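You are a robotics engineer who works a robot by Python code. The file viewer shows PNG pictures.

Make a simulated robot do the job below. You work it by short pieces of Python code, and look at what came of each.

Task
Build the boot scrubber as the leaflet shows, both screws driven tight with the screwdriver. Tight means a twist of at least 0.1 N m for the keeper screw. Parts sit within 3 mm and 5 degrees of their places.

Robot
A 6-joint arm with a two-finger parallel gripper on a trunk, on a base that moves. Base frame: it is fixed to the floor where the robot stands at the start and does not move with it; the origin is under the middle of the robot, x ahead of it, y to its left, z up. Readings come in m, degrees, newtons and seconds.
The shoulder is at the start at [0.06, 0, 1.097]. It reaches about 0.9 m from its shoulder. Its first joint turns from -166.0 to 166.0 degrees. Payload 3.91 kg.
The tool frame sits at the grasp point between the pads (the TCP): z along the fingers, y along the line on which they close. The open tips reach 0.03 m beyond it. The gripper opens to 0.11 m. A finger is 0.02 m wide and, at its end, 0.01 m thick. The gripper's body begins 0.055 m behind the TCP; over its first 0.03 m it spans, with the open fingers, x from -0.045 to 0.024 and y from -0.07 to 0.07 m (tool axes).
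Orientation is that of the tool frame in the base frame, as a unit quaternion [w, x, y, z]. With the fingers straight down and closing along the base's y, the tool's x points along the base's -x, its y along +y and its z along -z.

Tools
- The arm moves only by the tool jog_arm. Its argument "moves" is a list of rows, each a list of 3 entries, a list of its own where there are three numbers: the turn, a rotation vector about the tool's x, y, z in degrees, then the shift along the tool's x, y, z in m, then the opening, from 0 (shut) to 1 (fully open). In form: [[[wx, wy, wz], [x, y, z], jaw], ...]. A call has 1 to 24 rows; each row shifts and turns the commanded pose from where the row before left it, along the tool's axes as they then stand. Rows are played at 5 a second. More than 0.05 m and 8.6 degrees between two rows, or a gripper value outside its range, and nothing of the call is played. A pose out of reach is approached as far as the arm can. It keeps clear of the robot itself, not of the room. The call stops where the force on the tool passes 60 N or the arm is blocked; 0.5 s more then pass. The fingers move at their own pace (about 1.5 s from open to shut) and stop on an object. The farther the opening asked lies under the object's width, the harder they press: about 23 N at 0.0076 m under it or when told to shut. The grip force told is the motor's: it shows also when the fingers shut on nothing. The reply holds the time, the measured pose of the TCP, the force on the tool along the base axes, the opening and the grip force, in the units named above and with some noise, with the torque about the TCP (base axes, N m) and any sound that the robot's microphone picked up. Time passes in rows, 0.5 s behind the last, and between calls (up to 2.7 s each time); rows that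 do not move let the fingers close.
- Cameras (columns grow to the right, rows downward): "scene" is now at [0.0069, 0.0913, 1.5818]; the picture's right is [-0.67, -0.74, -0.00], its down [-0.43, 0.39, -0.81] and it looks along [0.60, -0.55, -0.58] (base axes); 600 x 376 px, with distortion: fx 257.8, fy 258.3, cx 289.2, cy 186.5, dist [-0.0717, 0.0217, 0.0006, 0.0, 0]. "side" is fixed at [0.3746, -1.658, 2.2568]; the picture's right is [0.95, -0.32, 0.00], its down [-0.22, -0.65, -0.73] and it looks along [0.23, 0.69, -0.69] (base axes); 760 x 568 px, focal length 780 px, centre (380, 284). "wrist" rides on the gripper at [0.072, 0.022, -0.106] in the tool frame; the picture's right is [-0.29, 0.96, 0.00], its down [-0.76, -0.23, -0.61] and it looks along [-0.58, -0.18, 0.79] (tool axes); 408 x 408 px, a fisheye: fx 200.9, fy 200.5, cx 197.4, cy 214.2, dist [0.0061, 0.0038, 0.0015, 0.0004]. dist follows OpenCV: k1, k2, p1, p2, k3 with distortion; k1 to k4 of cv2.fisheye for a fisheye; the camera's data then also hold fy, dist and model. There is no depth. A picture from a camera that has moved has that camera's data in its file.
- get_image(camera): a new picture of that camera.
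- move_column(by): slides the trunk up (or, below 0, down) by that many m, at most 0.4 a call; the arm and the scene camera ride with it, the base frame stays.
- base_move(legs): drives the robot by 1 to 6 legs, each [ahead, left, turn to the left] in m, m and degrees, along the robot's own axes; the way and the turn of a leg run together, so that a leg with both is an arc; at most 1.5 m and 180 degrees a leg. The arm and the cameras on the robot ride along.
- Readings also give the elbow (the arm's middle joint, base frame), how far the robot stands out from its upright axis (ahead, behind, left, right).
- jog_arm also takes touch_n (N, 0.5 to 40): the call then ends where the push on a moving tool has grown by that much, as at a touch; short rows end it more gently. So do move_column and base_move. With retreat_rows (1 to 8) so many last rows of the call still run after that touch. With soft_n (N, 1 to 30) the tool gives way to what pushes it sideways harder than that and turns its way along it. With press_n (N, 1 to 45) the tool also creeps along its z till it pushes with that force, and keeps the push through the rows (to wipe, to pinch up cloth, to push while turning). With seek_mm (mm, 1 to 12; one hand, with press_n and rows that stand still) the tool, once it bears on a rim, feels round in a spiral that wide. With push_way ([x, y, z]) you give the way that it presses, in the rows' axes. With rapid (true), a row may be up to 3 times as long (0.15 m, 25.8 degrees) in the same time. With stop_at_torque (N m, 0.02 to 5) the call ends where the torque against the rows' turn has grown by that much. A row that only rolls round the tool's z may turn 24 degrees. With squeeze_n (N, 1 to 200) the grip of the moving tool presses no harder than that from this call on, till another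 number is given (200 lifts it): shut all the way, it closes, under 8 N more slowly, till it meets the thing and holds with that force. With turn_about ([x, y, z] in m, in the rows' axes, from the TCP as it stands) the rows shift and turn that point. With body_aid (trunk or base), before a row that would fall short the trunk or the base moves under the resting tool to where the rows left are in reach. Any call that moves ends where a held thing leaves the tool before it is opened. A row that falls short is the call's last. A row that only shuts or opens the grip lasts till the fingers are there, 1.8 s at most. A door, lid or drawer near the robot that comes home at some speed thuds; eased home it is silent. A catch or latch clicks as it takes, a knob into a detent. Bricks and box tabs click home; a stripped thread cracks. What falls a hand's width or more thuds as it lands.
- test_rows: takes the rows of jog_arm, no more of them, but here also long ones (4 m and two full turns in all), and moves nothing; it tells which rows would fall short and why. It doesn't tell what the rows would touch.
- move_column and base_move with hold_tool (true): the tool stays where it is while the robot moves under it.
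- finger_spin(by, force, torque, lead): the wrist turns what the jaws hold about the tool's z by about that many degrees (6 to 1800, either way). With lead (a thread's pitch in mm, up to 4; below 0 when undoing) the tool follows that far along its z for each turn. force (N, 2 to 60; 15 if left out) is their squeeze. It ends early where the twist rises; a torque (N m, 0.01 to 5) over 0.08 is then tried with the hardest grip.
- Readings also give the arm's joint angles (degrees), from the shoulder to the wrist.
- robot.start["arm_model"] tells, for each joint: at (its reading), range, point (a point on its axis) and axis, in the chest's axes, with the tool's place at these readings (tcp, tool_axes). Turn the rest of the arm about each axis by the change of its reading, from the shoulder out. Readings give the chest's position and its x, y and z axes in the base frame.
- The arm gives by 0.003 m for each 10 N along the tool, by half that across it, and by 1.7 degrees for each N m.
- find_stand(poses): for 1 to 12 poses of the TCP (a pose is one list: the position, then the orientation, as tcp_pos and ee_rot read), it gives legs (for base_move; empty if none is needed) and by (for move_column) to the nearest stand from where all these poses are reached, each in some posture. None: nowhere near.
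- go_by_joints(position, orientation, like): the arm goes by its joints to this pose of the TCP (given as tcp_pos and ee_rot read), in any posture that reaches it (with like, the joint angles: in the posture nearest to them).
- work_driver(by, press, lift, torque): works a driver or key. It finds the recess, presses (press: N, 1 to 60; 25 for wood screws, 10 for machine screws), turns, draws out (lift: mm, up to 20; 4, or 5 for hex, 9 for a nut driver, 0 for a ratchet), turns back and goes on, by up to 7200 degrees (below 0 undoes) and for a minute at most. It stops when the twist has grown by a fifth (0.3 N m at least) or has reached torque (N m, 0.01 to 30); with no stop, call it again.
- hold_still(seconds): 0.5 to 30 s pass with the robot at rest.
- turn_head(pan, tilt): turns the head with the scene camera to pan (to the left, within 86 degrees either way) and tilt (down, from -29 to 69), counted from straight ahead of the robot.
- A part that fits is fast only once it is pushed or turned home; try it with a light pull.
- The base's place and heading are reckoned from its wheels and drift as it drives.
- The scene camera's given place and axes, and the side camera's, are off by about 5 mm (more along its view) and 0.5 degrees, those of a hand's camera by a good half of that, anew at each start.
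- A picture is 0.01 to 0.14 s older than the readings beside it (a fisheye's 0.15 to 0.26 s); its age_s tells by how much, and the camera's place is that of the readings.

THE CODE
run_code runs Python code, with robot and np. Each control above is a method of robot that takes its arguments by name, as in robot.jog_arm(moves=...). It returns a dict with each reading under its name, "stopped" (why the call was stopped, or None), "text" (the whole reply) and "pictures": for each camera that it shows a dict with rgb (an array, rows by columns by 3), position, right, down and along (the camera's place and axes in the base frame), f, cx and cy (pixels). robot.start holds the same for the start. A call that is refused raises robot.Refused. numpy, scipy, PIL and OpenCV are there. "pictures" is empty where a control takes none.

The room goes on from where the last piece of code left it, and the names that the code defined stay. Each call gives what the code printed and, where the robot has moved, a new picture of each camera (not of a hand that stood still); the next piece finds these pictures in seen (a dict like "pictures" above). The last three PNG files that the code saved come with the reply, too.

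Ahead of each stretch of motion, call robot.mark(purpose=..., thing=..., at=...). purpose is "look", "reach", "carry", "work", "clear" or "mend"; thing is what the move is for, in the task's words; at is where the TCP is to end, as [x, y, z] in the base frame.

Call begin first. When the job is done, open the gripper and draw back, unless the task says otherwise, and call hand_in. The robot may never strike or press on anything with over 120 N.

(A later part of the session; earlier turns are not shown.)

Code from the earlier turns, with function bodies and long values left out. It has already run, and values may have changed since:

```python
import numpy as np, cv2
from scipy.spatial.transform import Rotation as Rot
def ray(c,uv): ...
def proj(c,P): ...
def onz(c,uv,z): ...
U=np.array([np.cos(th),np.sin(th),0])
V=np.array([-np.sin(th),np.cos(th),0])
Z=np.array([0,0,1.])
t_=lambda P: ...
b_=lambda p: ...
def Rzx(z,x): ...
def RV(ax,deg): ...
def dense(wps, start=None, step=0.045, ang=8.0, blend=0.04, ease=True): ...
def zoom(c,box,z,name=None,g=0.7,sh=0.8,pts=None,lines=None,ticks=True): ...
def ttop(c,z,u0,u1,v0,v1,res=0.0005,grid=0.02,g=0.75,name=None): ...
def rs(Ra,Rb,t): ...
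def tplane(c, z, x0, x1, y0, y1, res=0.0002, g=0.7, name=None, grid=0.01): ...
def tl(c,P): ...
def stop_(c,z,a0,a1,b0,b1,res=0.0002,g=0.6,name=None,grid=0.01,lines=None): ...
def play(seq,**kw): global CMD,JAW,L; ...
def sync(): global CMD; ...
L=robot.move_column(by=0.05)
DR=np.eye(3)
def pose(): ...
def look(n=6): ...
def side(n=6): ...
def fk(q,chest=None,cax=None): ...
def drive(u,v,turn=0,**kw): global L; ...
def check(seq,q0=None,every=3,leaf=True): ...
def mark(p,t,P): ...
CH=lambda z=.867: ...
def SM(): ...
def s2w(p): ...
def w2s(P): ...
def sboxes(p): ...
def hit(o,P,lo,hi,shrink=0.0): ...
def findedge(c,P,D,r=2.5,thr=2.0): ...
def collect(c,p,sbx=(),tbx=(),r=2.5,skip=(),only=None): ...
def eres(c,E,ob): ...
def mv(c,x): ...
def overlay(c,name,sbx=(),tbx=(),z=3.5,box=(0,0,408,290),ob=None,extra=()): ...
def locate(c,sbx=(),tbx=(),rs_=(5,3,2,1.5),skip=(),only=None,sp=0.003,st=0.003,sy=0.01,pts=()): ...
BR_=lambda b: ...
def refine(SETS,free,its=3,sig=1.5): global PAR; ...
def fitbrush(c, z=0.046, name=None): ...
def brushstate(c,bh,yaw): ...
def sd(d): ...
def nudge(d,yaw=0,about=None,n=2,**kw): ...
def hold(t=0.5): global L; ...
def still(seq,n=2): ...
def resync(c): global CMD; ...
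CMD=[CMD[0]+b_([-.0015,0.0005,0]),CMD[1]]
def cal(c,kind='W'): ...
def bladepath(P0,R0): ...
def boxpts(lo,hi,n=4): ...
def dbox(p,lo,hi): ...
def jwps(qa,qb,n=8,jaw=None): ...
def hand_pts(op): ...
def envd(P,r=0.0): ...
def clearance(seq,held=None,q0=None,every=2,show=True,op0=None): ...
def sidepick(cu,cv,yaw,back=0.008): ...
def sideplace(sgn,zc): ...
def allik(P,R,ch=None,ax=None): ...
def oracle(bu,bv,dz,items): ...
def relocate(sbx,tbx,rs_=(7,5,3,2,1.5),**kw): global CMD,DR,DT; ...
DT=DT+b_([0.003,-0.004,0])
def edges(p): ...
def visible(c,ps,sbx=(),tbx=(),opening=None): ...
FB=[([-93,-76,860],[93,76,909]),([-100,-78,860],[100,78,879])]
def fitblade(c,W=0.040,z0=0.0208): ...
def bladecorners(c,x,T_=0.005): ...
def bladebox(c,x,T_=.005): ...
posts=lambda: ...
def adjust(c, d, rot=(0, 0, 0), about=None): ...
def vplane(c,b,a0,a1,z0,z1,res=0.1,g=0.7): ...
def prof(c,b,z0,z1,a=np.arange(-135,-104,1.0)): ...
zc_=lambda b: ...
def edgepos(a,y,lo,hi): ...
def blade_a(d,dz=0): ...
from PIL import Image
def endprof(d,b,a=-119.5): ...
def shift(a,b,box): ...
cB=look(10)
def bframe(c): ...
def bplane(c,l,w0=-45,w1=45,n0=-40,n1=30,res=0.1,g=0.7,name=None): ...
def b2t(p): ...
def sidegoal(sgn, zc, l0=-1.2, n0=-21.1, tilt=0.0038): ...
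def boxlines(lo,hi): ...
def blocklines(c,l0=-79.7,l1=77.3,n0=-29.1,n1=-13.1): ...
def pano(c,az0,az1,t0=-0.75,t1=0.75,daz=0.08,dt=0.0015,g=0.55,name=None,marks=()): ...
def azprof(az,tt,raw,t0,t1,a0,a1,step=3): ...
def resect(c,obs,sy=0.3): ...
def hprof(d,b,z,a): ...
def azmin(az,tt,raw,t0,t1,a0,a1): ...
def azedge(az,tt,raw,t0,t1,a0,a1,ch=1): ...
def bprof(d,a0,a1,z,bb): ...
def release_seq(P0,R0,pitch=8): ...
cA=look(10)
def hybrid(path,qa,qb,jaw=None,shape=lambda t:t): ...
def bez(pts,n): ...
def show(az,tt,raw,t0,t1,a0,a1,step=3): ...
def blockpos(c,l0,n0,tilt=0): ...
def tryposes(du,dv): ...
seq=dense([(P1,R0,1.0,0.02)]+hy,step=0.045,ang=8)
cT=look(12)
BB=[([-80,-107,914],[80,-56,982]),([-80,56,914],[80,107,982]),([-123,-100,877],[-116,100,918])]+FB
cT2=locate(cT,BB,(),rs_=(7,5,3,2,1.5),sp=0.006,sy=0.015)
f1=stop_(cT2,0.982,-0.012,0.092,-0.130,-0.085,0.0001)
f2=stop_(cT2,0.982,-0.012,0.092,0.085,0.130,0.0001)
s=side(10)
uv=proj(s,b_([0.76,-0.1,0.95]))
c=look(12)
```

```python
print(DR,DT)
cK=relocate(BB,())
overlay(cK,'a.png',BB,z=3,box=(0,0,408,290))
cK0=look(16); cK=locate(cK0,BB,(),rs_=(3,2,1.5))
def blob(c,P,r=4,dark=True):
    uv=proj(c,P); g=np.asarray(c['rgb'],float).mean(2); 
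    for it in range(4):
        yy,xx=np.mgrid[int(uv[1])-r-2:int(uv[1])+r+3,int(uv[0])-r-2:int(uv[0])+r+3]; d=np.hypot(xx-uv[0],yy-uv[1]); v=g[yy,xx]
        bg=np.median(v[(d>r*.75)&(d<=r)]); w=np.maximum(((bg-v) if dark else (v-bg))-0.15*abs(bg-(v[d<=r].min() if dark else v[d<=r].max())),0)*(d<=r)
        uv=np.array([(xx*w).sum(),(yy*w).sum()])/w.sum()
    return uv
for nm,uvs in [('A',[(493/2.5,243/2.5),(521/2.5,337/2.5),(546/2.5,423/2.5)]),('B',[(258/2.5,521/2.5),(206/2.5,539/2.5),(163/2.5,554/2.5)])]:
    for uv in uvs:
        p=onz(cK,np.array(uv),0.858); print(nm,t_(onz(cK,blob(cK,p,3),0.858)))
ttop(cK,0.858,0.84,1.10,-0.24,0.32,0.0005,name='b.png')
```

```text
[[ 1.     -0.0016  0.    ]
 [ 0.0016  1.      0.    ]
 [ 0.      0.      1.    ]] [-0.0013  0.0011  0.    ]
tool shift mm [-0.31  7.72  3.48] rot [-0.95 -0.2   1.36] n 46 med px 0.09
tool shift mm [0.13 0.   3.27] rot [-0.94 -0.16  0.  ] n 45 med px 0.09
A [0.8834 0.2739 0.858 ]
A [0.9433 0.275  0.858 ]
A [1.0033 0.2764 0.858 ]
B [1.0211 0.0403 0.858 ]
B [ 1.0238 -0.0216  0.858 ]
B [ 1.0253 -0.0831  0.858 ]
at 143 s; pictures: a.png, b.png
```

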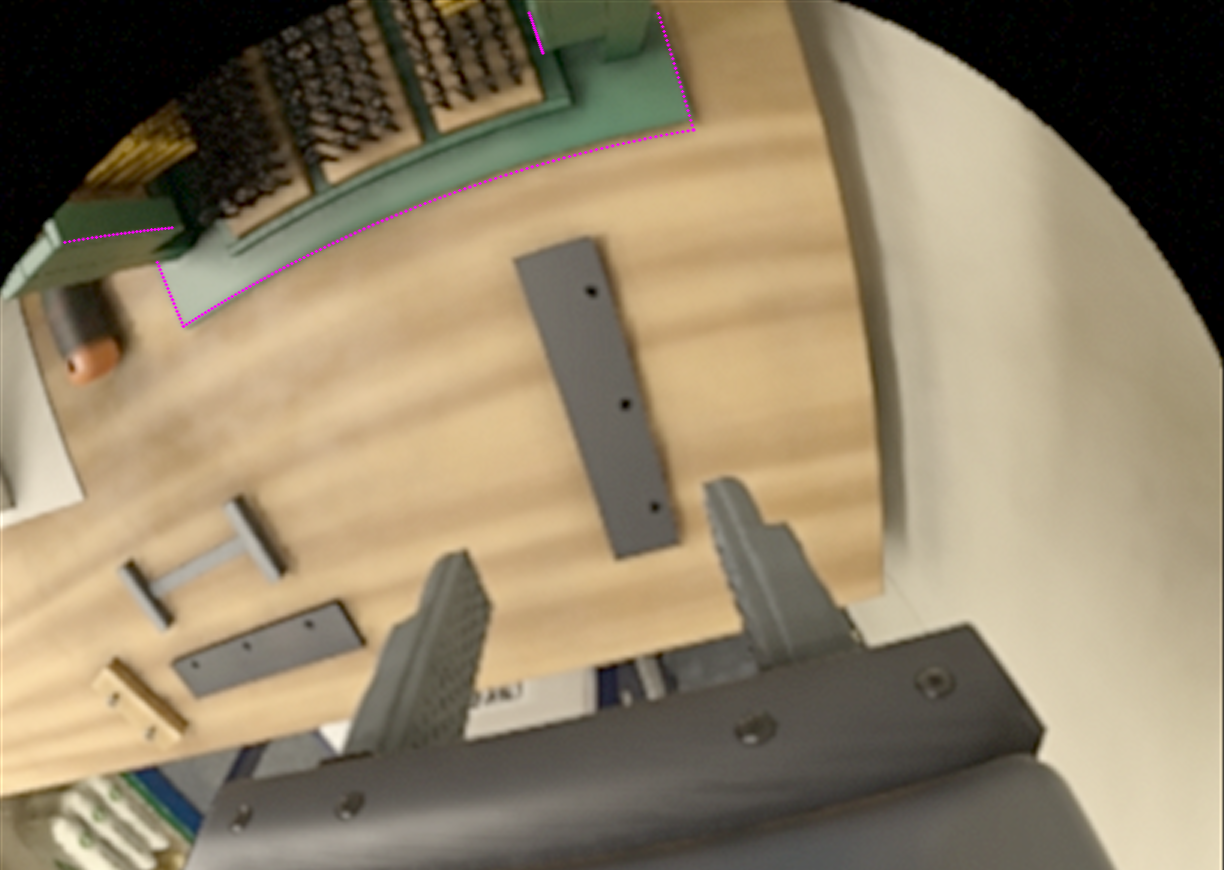

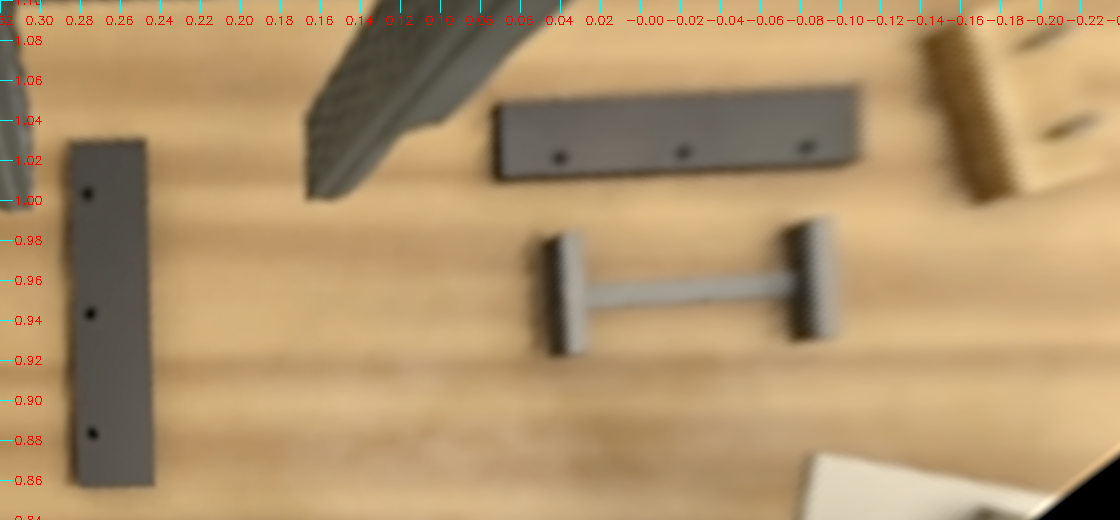

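```python
for nm,cx,uvs in [('cA',cA,[(202,141),(280,242),(335,314)]),('cB',cB,[(786,74),(752,180),(726,256),(325,368),(243,402),(178,434)]),('cT2',cT2,[(654,393)])]:
    for uv in uvs:
        p=onz(cx,np.array(uv)/2.5,0.858); print(nm,t_(onz(cx,blob(cx,p,4 if nm=='cA' else 3),0.858)))
s=side(20)
ttop(s,0.858,0.84,1.10,-0.24,0.32,0.0005,name='a.png')
cK1=locate(cK0,BB,(),rs_=(3,2,1.5),st=0.0005,sp=0.006,sy=0.015)
for nm,uvs in [('A',[(493/2.5,243/2.5),(521/2.5,337/2.5),(546/2.5,423/2.5)]),('B',[(258/2.5,521/2.5),(206/2.5,539/2.5),(163/2.5,554/2.5)])]:
    for uv in uvs:
        p=onz(cK1,np.array(uv),0.858); print(nm,t_(onz(cK1,blob(cK1,p,3),0.858)))
print(t_(cK0['R'][:,2]), t_(pose()[1][:,2]), L['chest axes'])
```

```text
cA [0.8864 0.2709 0.858 ]
cA [0.9471 0.2711 0.858 ]
cA [1.0075 0.2713 0.858 ]
cB [0.885  0.2711 0.858 ]
cB [0.945  0.2711 0.858 ]
cB [1.0048 0.2713 0.858 ]
cB [1.0168 0.0371 0.858 ]
cB [ 1.0173 -0.0227  0.858 ]
cB [ 1.0078 -0.0757  0.858 ]
cT2 [0.8869 0.2698 0.858 ]
tool shift mm [ 1.42 -2.91  7.91] rot [-0.   -0.   -0.39] n 43 med px 0.17
A [0.8846 0.2744 0.858 ]
A [0.9455 0.275  0.858 ]
A [1.0063 0.2761 0.858 ]
B [1.0208 0.0394 0.858 ]
B [ 1.0225 -0.0217  0.858 ]
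B [ 1.023 -0.082  0.858]
[-0.0085 -0.0032 -0.9999] [-0.0078 -0.0017 -1.    ] [[1.0, -0.0028, -0.0013], [0.0028, 1.0, -0.0006], [0.0013, 0.0006, 1.0]]
at 143 s; pictures: a.png
```

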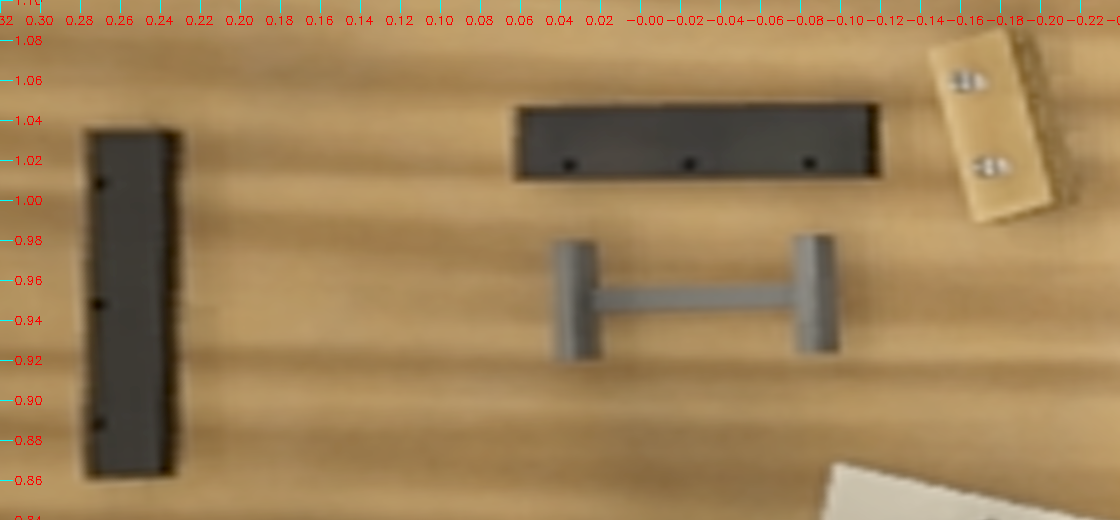

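```python
DR=RV(Z,np.degrees(0.0016)); DT=np.array([-0.0013,0.0011,0.])
sync(); print(t_(CMD[0]))
Rk=Rzx(-Z,-U)
mark('reach','keeper',b_([0.958,0.258,0.884]))
seq=still(dense([(b_([0.954,0.2595,0.915]),Rk,0.52)],step=0.04),2)
play(seq)
cK=look(16); zoom(cK,(0,0,408,408),2.5,'w.png')
f=tplane(cK,cK['P'][2]-0.858,-0.07,0.11,-0.04,0.04,res=0.00018,name='a.png')
```

```text
[0.9338 0.2567 1.0489]
t 144.9 tcp(T) [0.9546 0.2597 0.9139] err mm [ 0.6  0.2 -1.1] deg [-0.02  0.11 -0.01] F(T) [-0.5  0.1  1.7] Tq [ 0.03  0.04 -0.02] open 0.0573 0.0 q [-5.3, 65.6, 0.0, 56.6, 0.0, 57.8, 27.1] chest z 1.1463
   mean F(T) [0.02 0.55 0.09]
at 145 s; pictures: scene, wrist, side, w.png, a.png
```

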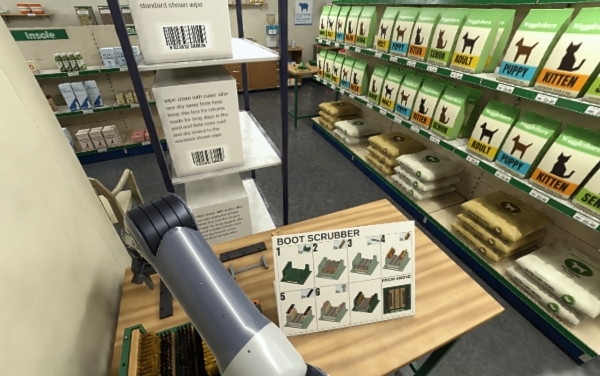

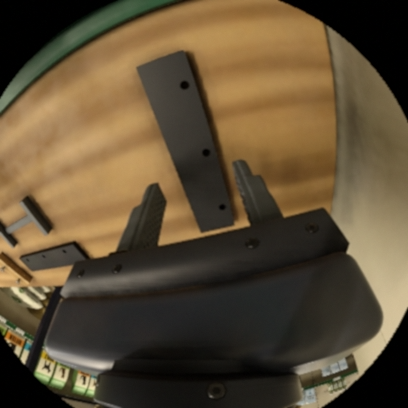

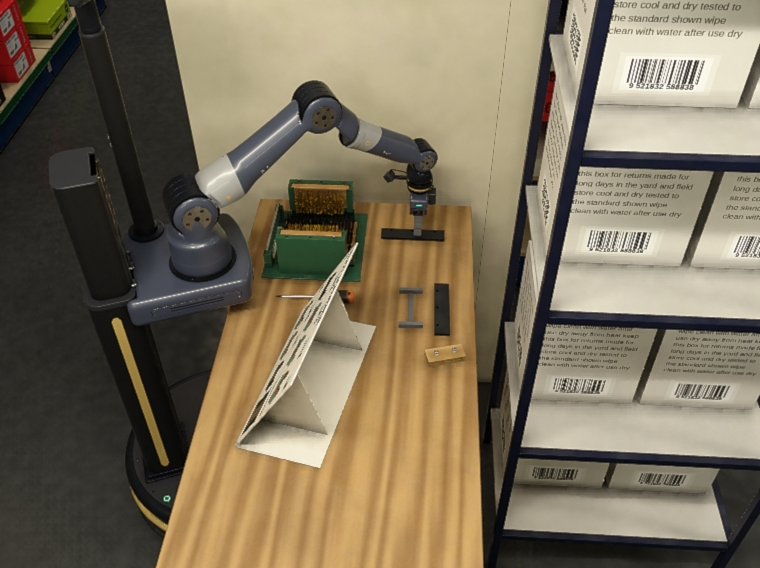

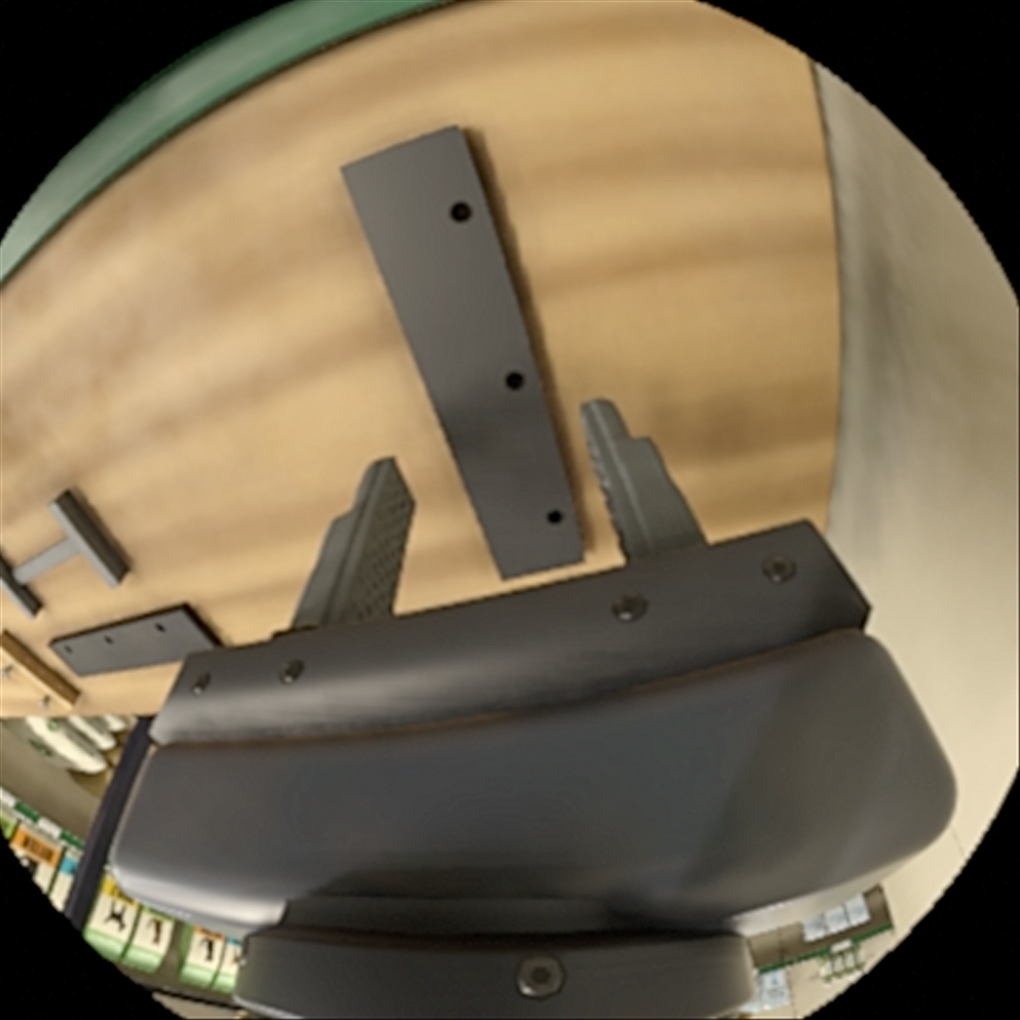

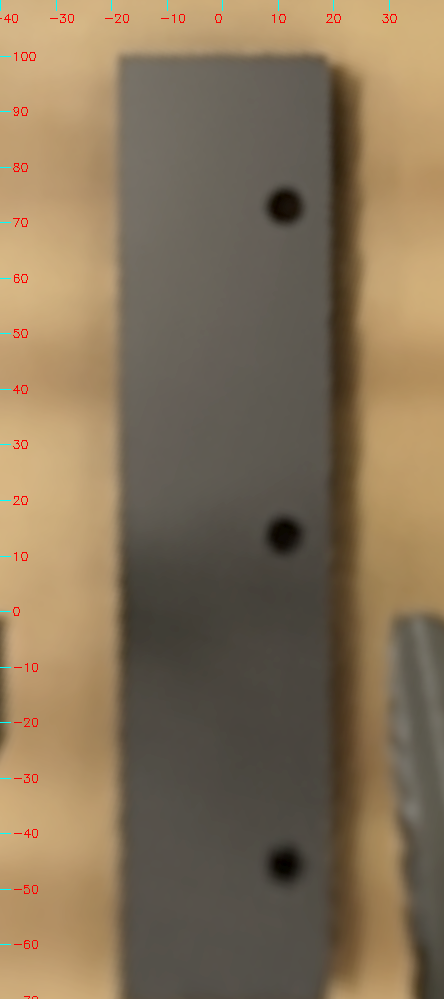

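```python
resync(cK)
P1=CMD[0]+V*0.0003-Z*0.031
ok=play([(CMD[0]-Z*0.014,CMD[1],0.48),(P1+Z*0.005,CMD[1],0.45),(P1,CMD[1],0.45)],touch_n=4)
if ok:
    play([(CMD[0],CMD[1],0.0)]*3)
    cK2=look(16); f=tplane(cK2,0.026,-0.06,0.11,-0.04,0.04,res=0.00017,name='a.png')
    s=side(10); uv=proj(s,b_([0.95,0.258,0.87])); zoom(s,(uv[0]-40,uv[1]-25,uv[0]+40,uv[1]+15),12,'b.png')
```

```text
t 146.7 tcp(T) [0.954  0.2586 0.8825] err mm [-2.  -2.8  1.6] deg [ 0.39 -0.28 -0.13] F(T) [ 0.3 -0.7 -0.1] Tq [-0.02 -0.02 -0.04] open 0.0495 0.1 q [-5.2, 68.8, 0.0, 56.2, 0.3, 54.9, 26.8] chest z 1.1463
t 147.7 tcp(T) [0.9542 0.2583 0.8826] err mm [-1.7 -3.2  1.7] deg [ 0.37 -0.17 -0.13] F(T) [0.  0.2 1.2] Tq [ 0.03 -0.05  0.03] open 0.0377 23.3 q [-5.2, 68.8, 0.0, 56.1, 0.3, 55.0, 26.8] chest z 1.1463
   mean F(T) [-0.   -0.05 -0.3 ]
at 148 s; pictures: scene, wrist, side, a.png, b.png
```

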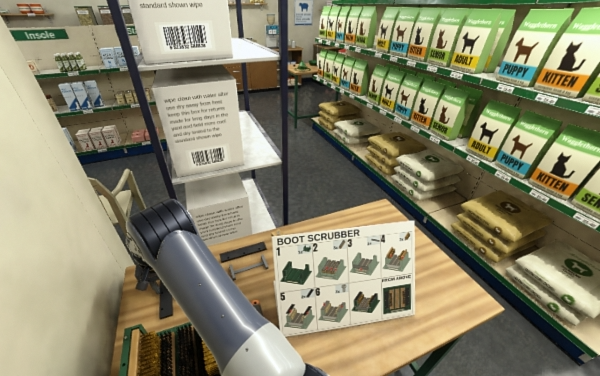

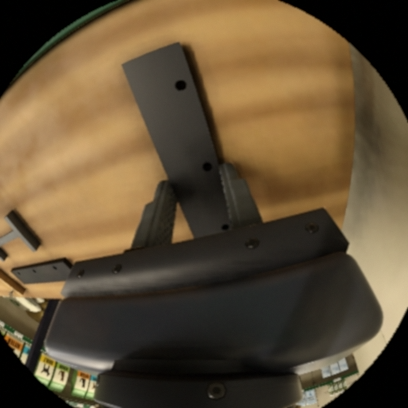

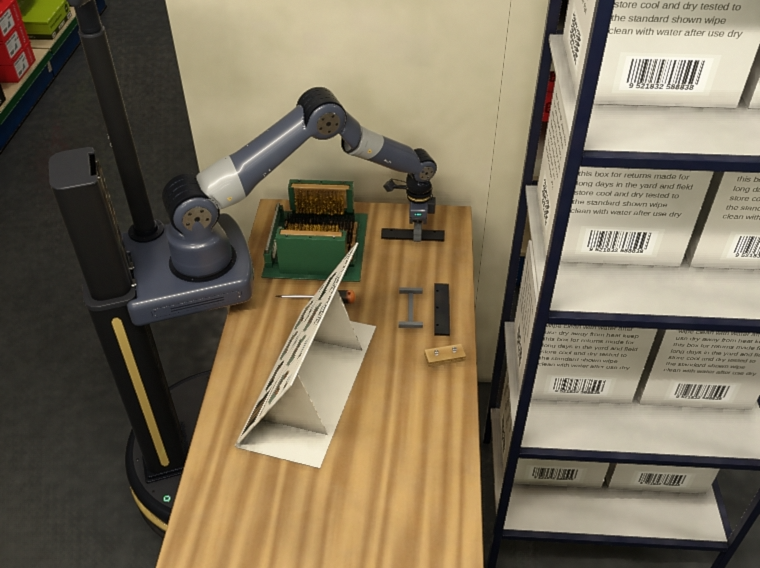

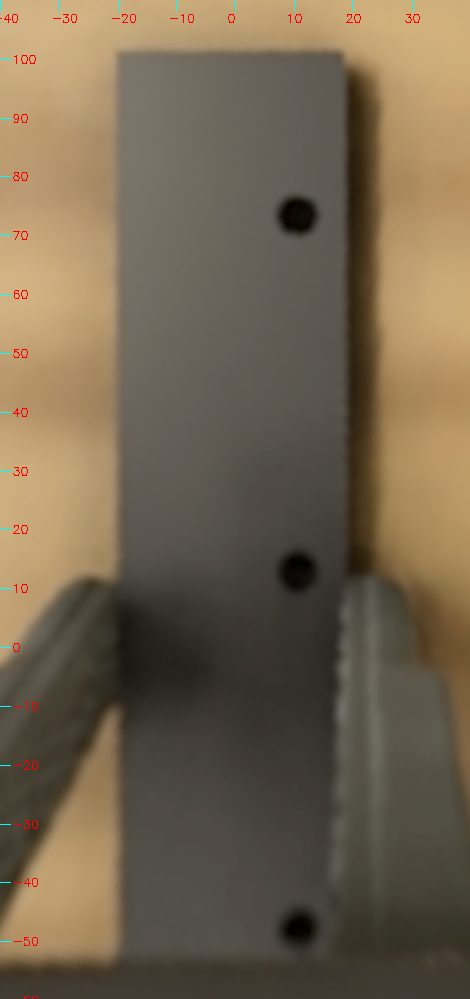

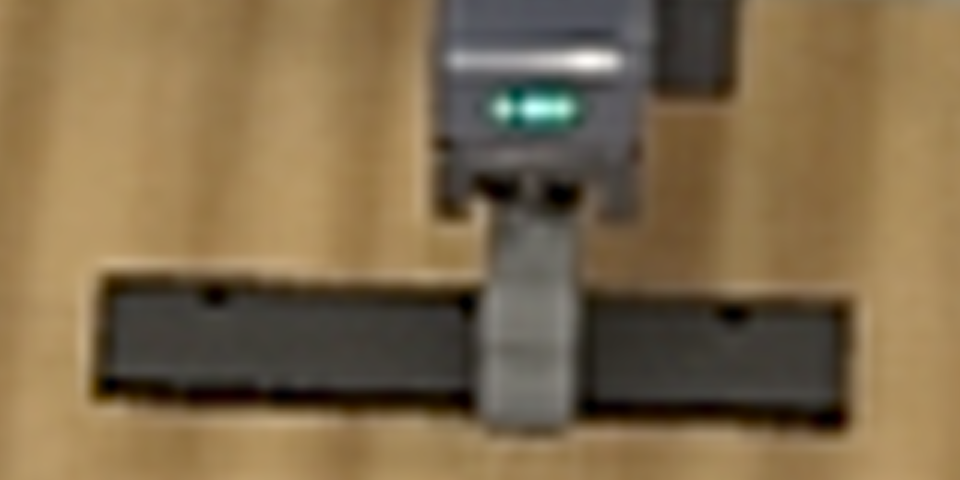

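```python
def kholes(c,guess):
    # holes in the tool frame, depth from the known 119.4 mm spacing
    uv=[blob(c,c['P']+c['R']@np.array(g),r) for g,r in zip(guess,(7,7,5))]
    o=tl(c,c['position']); ds=[c['R'].T@ray(c,u) for u in uv]
    pts=np.array([d/d[2] for d in ds]); k=0.1194/np.linalg.norm(pts[0]-pts[2]); H=o+pts*k
    print((H*1e3).round(2)); return H
HA=kholes(cK2,[(.0734,.0108,.024),(.0137,.0108,.024),(-.0459,.011,.024)])
def keepergoal(H,sgn,zbot,th=0.006):
    a=SM()[0][:,0]; R=Rzx(-Z,-a); d=H[0]-H[2]; R=R@Rot.from_rotvec([0,0,-np.arctan2(d[1],d[0])]).as_matrix()
    return s2w([0,sgn*116.3,zbot])-R@(H.mean(0)+[0,0,th]),R
Pp,Rp=keepergoal(HA,1,995); print(t_(Pp))
HK=boxpts([-.074,-.019,.024],[.101,.019,.030],6)
resync(cK2); P0,R0=CMD
wps=[(P0+Z*0.05,R0,0,0.03),(b_([0.92,0.275,1.06]),Rp,0,0.07),(Pp+Z*0.03+U*0.02,Rp,0,0.03),(Pp,Rp,0)]
seq=still(dense(wps,step=0.04),2); seq=[(P0+Z*0.006,R0,0)]+seq
clearance(seq,HK,op0=.038,every=2)
mark('carry','keeper',keepergoal(HA,1,982)[0])
play(seq)
cP=look(16); zoom(cP,(0,0,408,408),2.5,'w.png')
```

```text
[[ 73.41  10.66  24.02]
 [ 13.71  10.73  24.02]
 [-45.99  10.95  24.02]]
[0.707  0.3059 1.025 ]
0 [0.956 0.261 0.888] [-5. 69. 56.  0. 56. 27.] e0 {'tab': 4, 'h_scr': 37, 'h_tab': 4}
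2 [0.952 0.262 0.943] [-6. 63. 57.  0. 60. 27.] e0 {}
4 [0.93  0.271 1.018] [-7. 54. 60.  0. 66. 29.] e0 {}
6 [0.867 0.283 1.058] [-12.  44.  71.   0.  66.  34.] e0 {}
8 [0.789 0.296 1.057] [-19.  37.  83.   0.  60.  41.] e0 {}
10 [0.717 0.306 1.04 ] [-26.  33.  94.   0.  54.  48.] e0 {'scr': 27, 'h_scr': 27}
12 [0.707 0.306 1.025] [-27.  34.  96.   0.  51.  49.] e0 {'scr': 13, 'h_scr': 13}
13 [0.707 0.306 1.025] [-27.  34.  96.   0.  51.  49.] e0 {'scr': 13, 'h_scr': 13}
worst {'scr': 13, 'tab': 4, 'wall': 69, 'leaf': 246, 'chest': 191, 'h_scr': 13, 'h_tab': 4, 'h_wall': 124, 'h_leaf': 326, 'h_chest': 183}
t 150.5 tcp(T) [0.7046 0.3063 1.0249] err mm [-2.4  0.4 -0.1] deg [-0.5  -0.44 -0.04] F(T) [ 0.1 -0.9 -1.2] Tq [-0.03  0.01  0.03] open 0.0377 23.0 q [-27.4, 33.7, 0.0, 95.6, -0.7, 50.8, 50.1] chest z 1.1462
   mean F(T) [ 0.31 -0.02 -0.66]
at 151 s; pictures: scene, wrist, side, w.png
```

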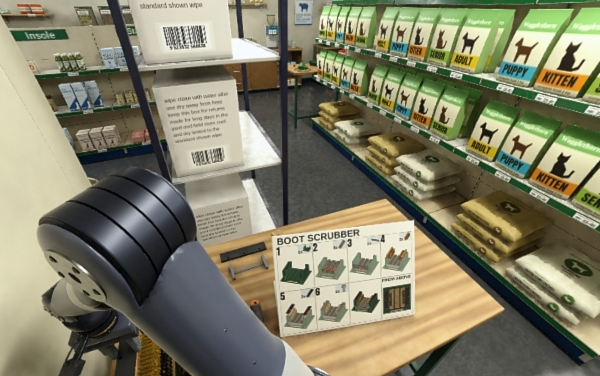

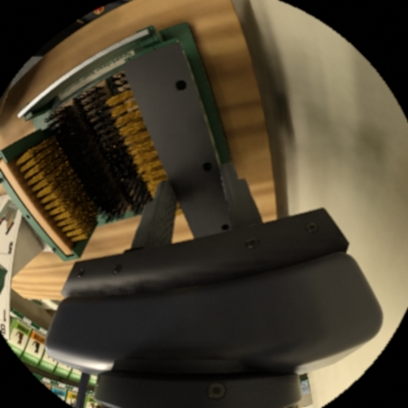

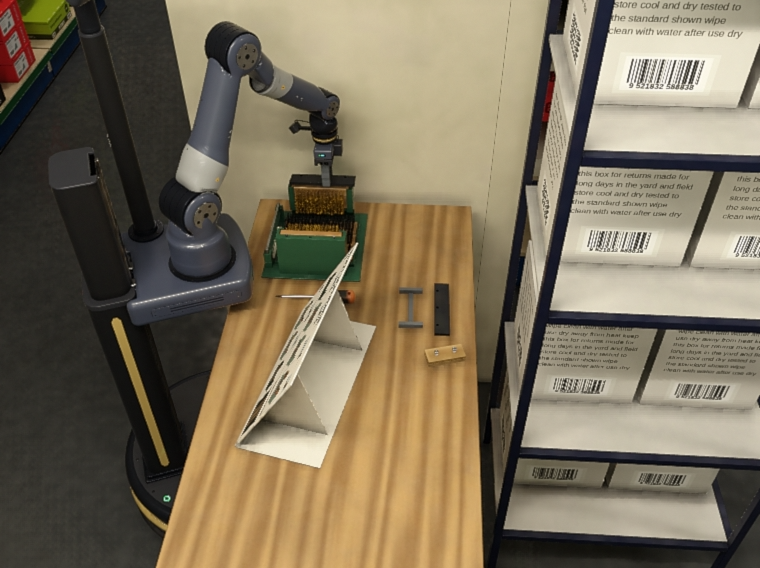

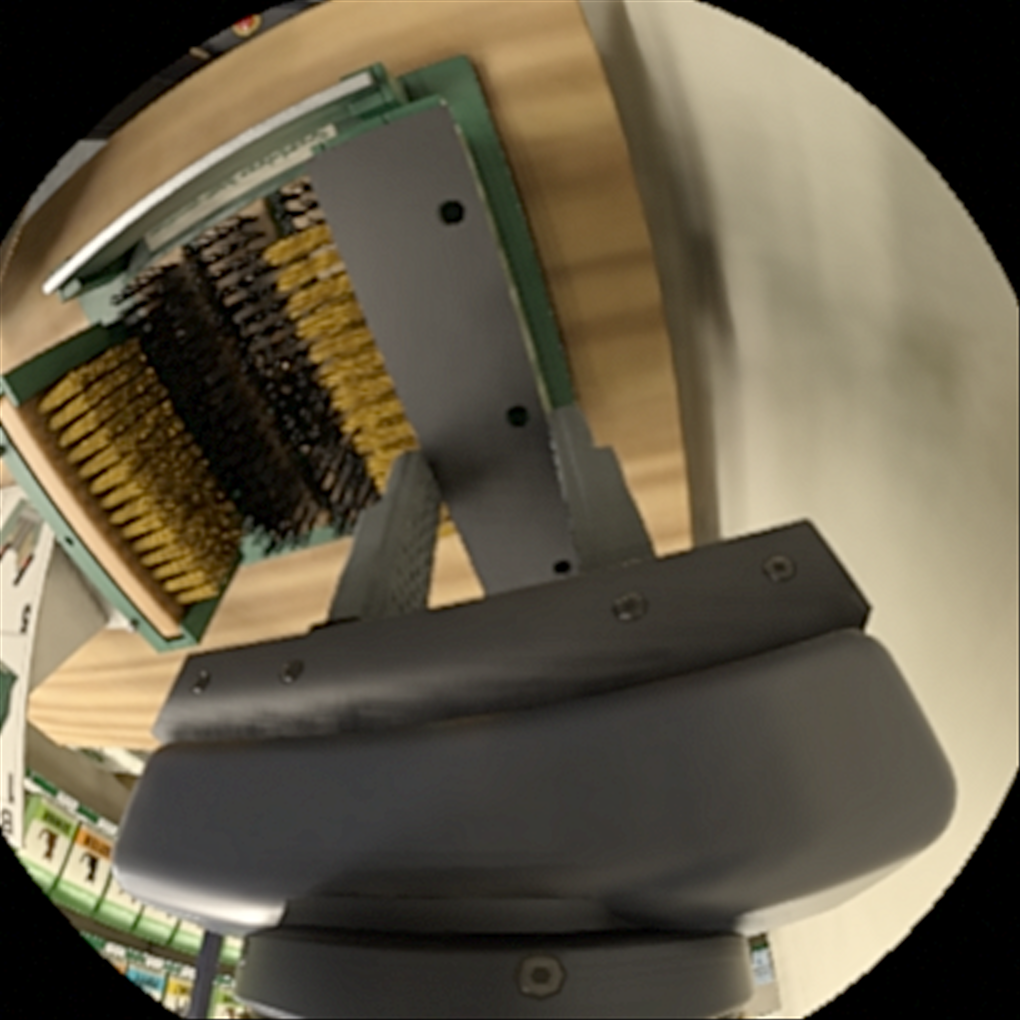

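```python
KB=[([-.075,-.019,.024],[.101,.018,.030])]
HA2=kholes(cP,HA)
def kstate(c,H,th=0.006):
    W=w2s(c['P']+(H+[0,0,th])@c['R'].T); print('holes (bottom) in scrubber frame',W.round(2).tolist()); return W
cP2=locate(cP,BB,KB,rs_=(8,6,4,3,2,1.5),sp=0.006,st=0.004,sy=0.015)
W=kstate(cP2,HA2)
overlay(cP2,'a.png',BB,KB,z=4,box=(0,0,280,270))
f=stop_(cP2,0.982,-0.10,0.04,0.075,0.145,0.00012,name='b.png')
```

```text
[[ 73.4   10.83  24.09]
 [ 13.55  10.85  24.09]
 [-46.    10.83  24.09]]
tool shift mm [6.85 1.17 0.2 ] rot [-0.46 -0.17 -0.48] n 84 med px 0.25
holes (bottom) in scrubber frame [[-52.02, 119.07, 994.1], [7.83, 118.35, 994.52], [67.37, 117.59, 994.93]]
at 151 s; pictures: a.png, b.png
```

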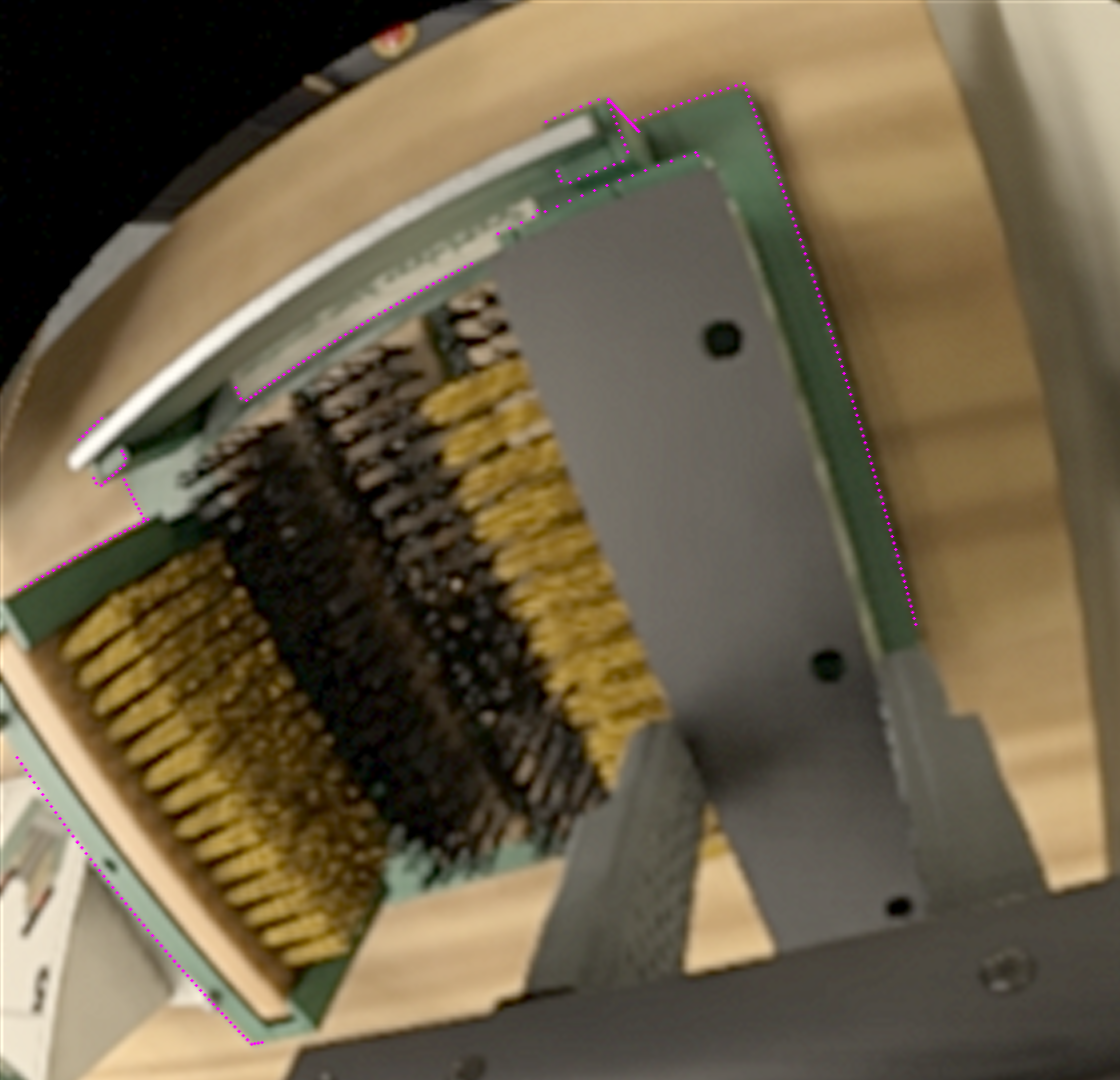

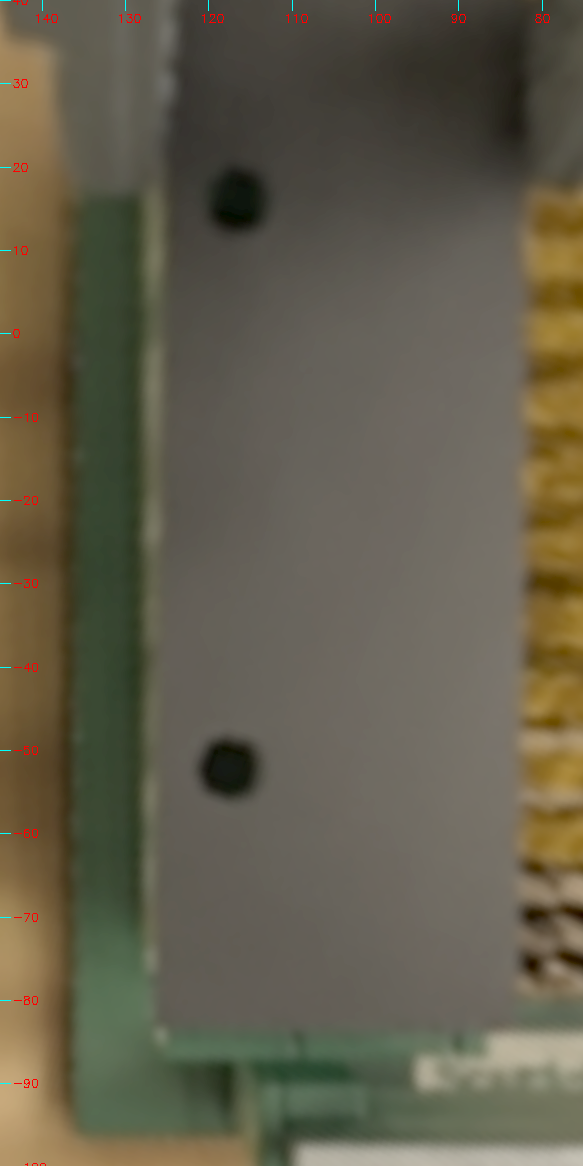

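```python
ctr=cP2['P']+cP2['R']@(HA2.mean(0)+[0,0,.006])
P1,R1=adjust(cP2,(-7.7,-1.4,-4.0),(0.5,0.4,0.7),ctr)
play(still([((CMD[0]+P1)/2+Z*0.001,rs(CMD[1],R1,.6),0),(P1,R1,0)],2))
cP=look(20)
c0=mv(cP,np.r_[cP2['position']-cP_old if False else sd((6.8,0.5,0)),0,0,-0.008])
cP3=locate(c0,BB,KB,rs_=(4,3,2,1.5),sp=0.004,st=0.004,sy=0.01)
HA2=kholes(cP,HA); W=kstate(cP3,HA2)
f=stop_(cP3,0.985,-0.10,0.03,0.075,0.145,0.00012,name='b.png')
f=zoom(cP,(165,70,197,102),28,'a.png',g=0.45)
```

```text
t 151.6 tcp(T) [0.698  0.3043 1.0211] err mm [-1.7 -0.2  0.3] deg [-0.23 -0.58 -0.27] F(T) [0.3 0.6 0.8] Tq [ 0.07 -0.01 -0.06] open 0.0377 22.5 q [-27.6, 33.1, 0.0, 97.3, 0.1, 49.3, 49.3] chest z 1.1462
   mean F(T) [-0.03  1.16  0.3 ]
tool shift mm [-1.36  0.63  0.28] rot [-0.02 -0.2   0.01] n 71 med px 0.2
[[ 73.77  10.51  23.71]
 [ 13.64  10.82  23.71]
 [-45.63  10.81  23.71]]
holes (bottom) in scrubber frame [[-60.44, 115.86, 991.7], [-0.31, 115.93, 991.9], [58.96, 115.69, 992.1]]
at 152 s; pictures: scene, wrist, side, b.png, a.png
```

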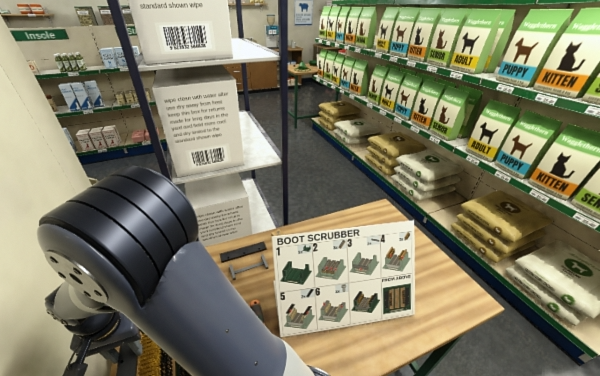

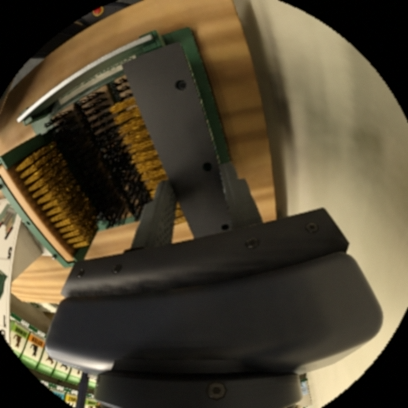

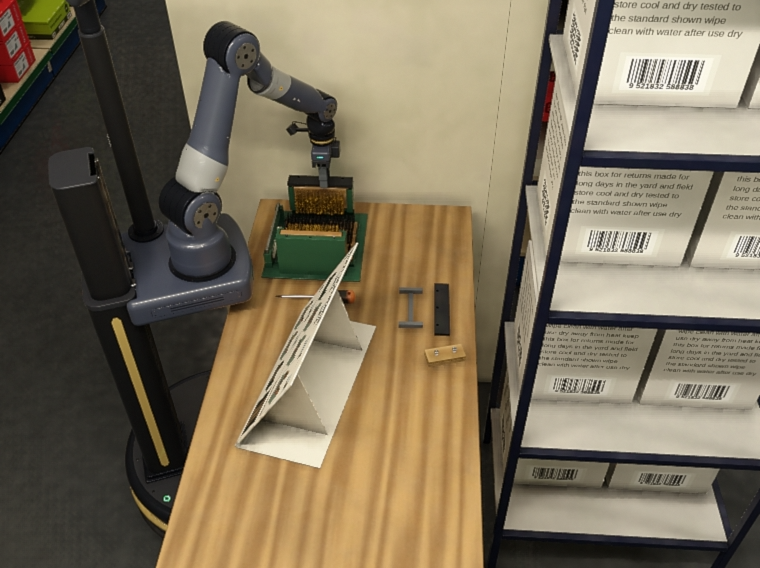

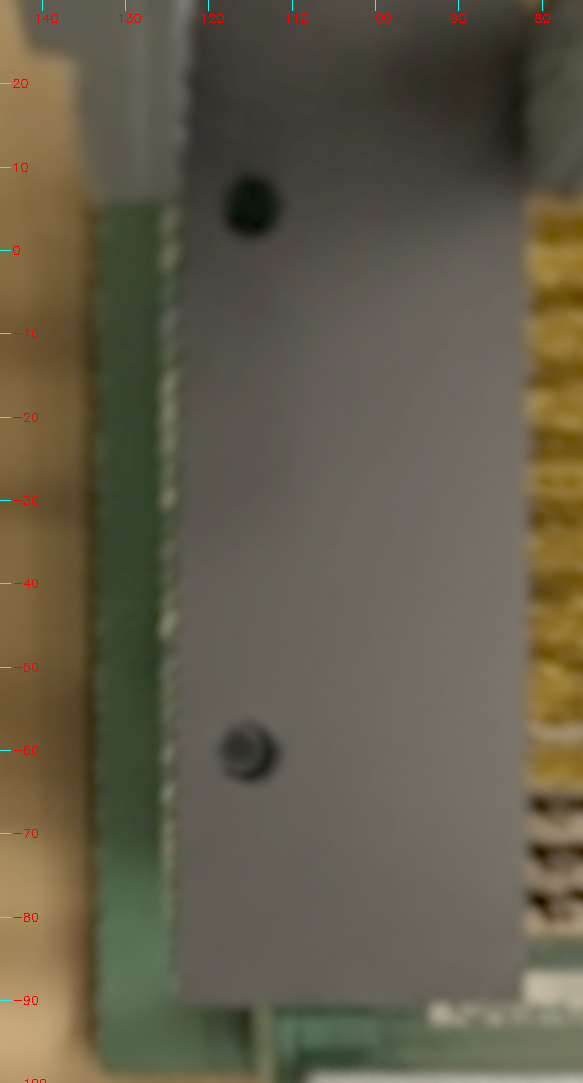

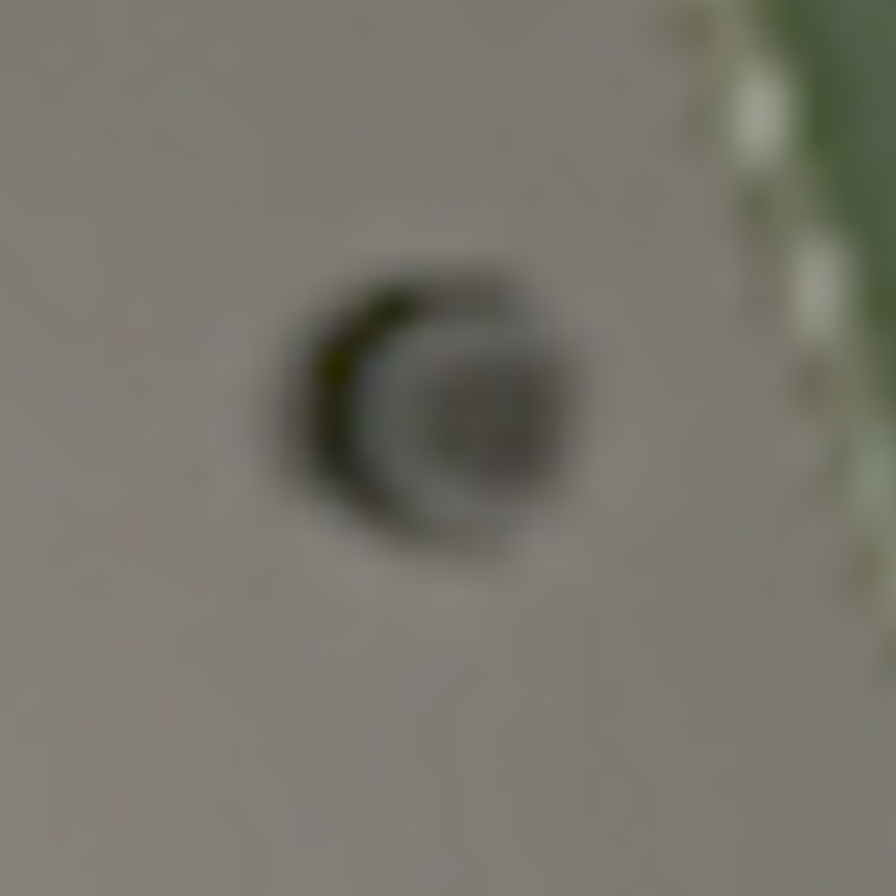

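```python
P1,R1=adjust(cP3,(0.3,0.7,0),(0,0,0.05))
seq=[(P1,R1,0)]+[(P1+sd((0,0,-d)),R1,0) for d in (1.5,3.5,6,8,10,12)]
play(seq,touch_n=6)
cP=look(12); f=zoom(cP,(150,30,250,240),4.5,'a.png',g=0.5)
s=side(15); uv=proj(s,s2w([0,100,985])); zoom(s,(uv[0]-45,uv[1]-25,uv[0]+45,uv[1]+20),11,'b.png')
```

```text
t 153.3 tcp(T) [0.6983 0.305  1.0157] err mm [-1.6 -0.2  0. ] deg [-0.16 -0.34  0.13] F(T) [ 0.8  0.6 -0.7] Tq [ 0.01 -0.02  0.04] open 0.0377 23.0 q [-27.6, 33.8, 0.0, 97.4, 0.3, 48.4, 48.8] chest z 1.1462
   >> ["stopped in row 6: the force on the tool changed by as much as was asked; the commanded pose now lies on the row's line, as far along as the tool got"]
at 153 s; pictures: scene, wrist, side, a.png, b.png
```

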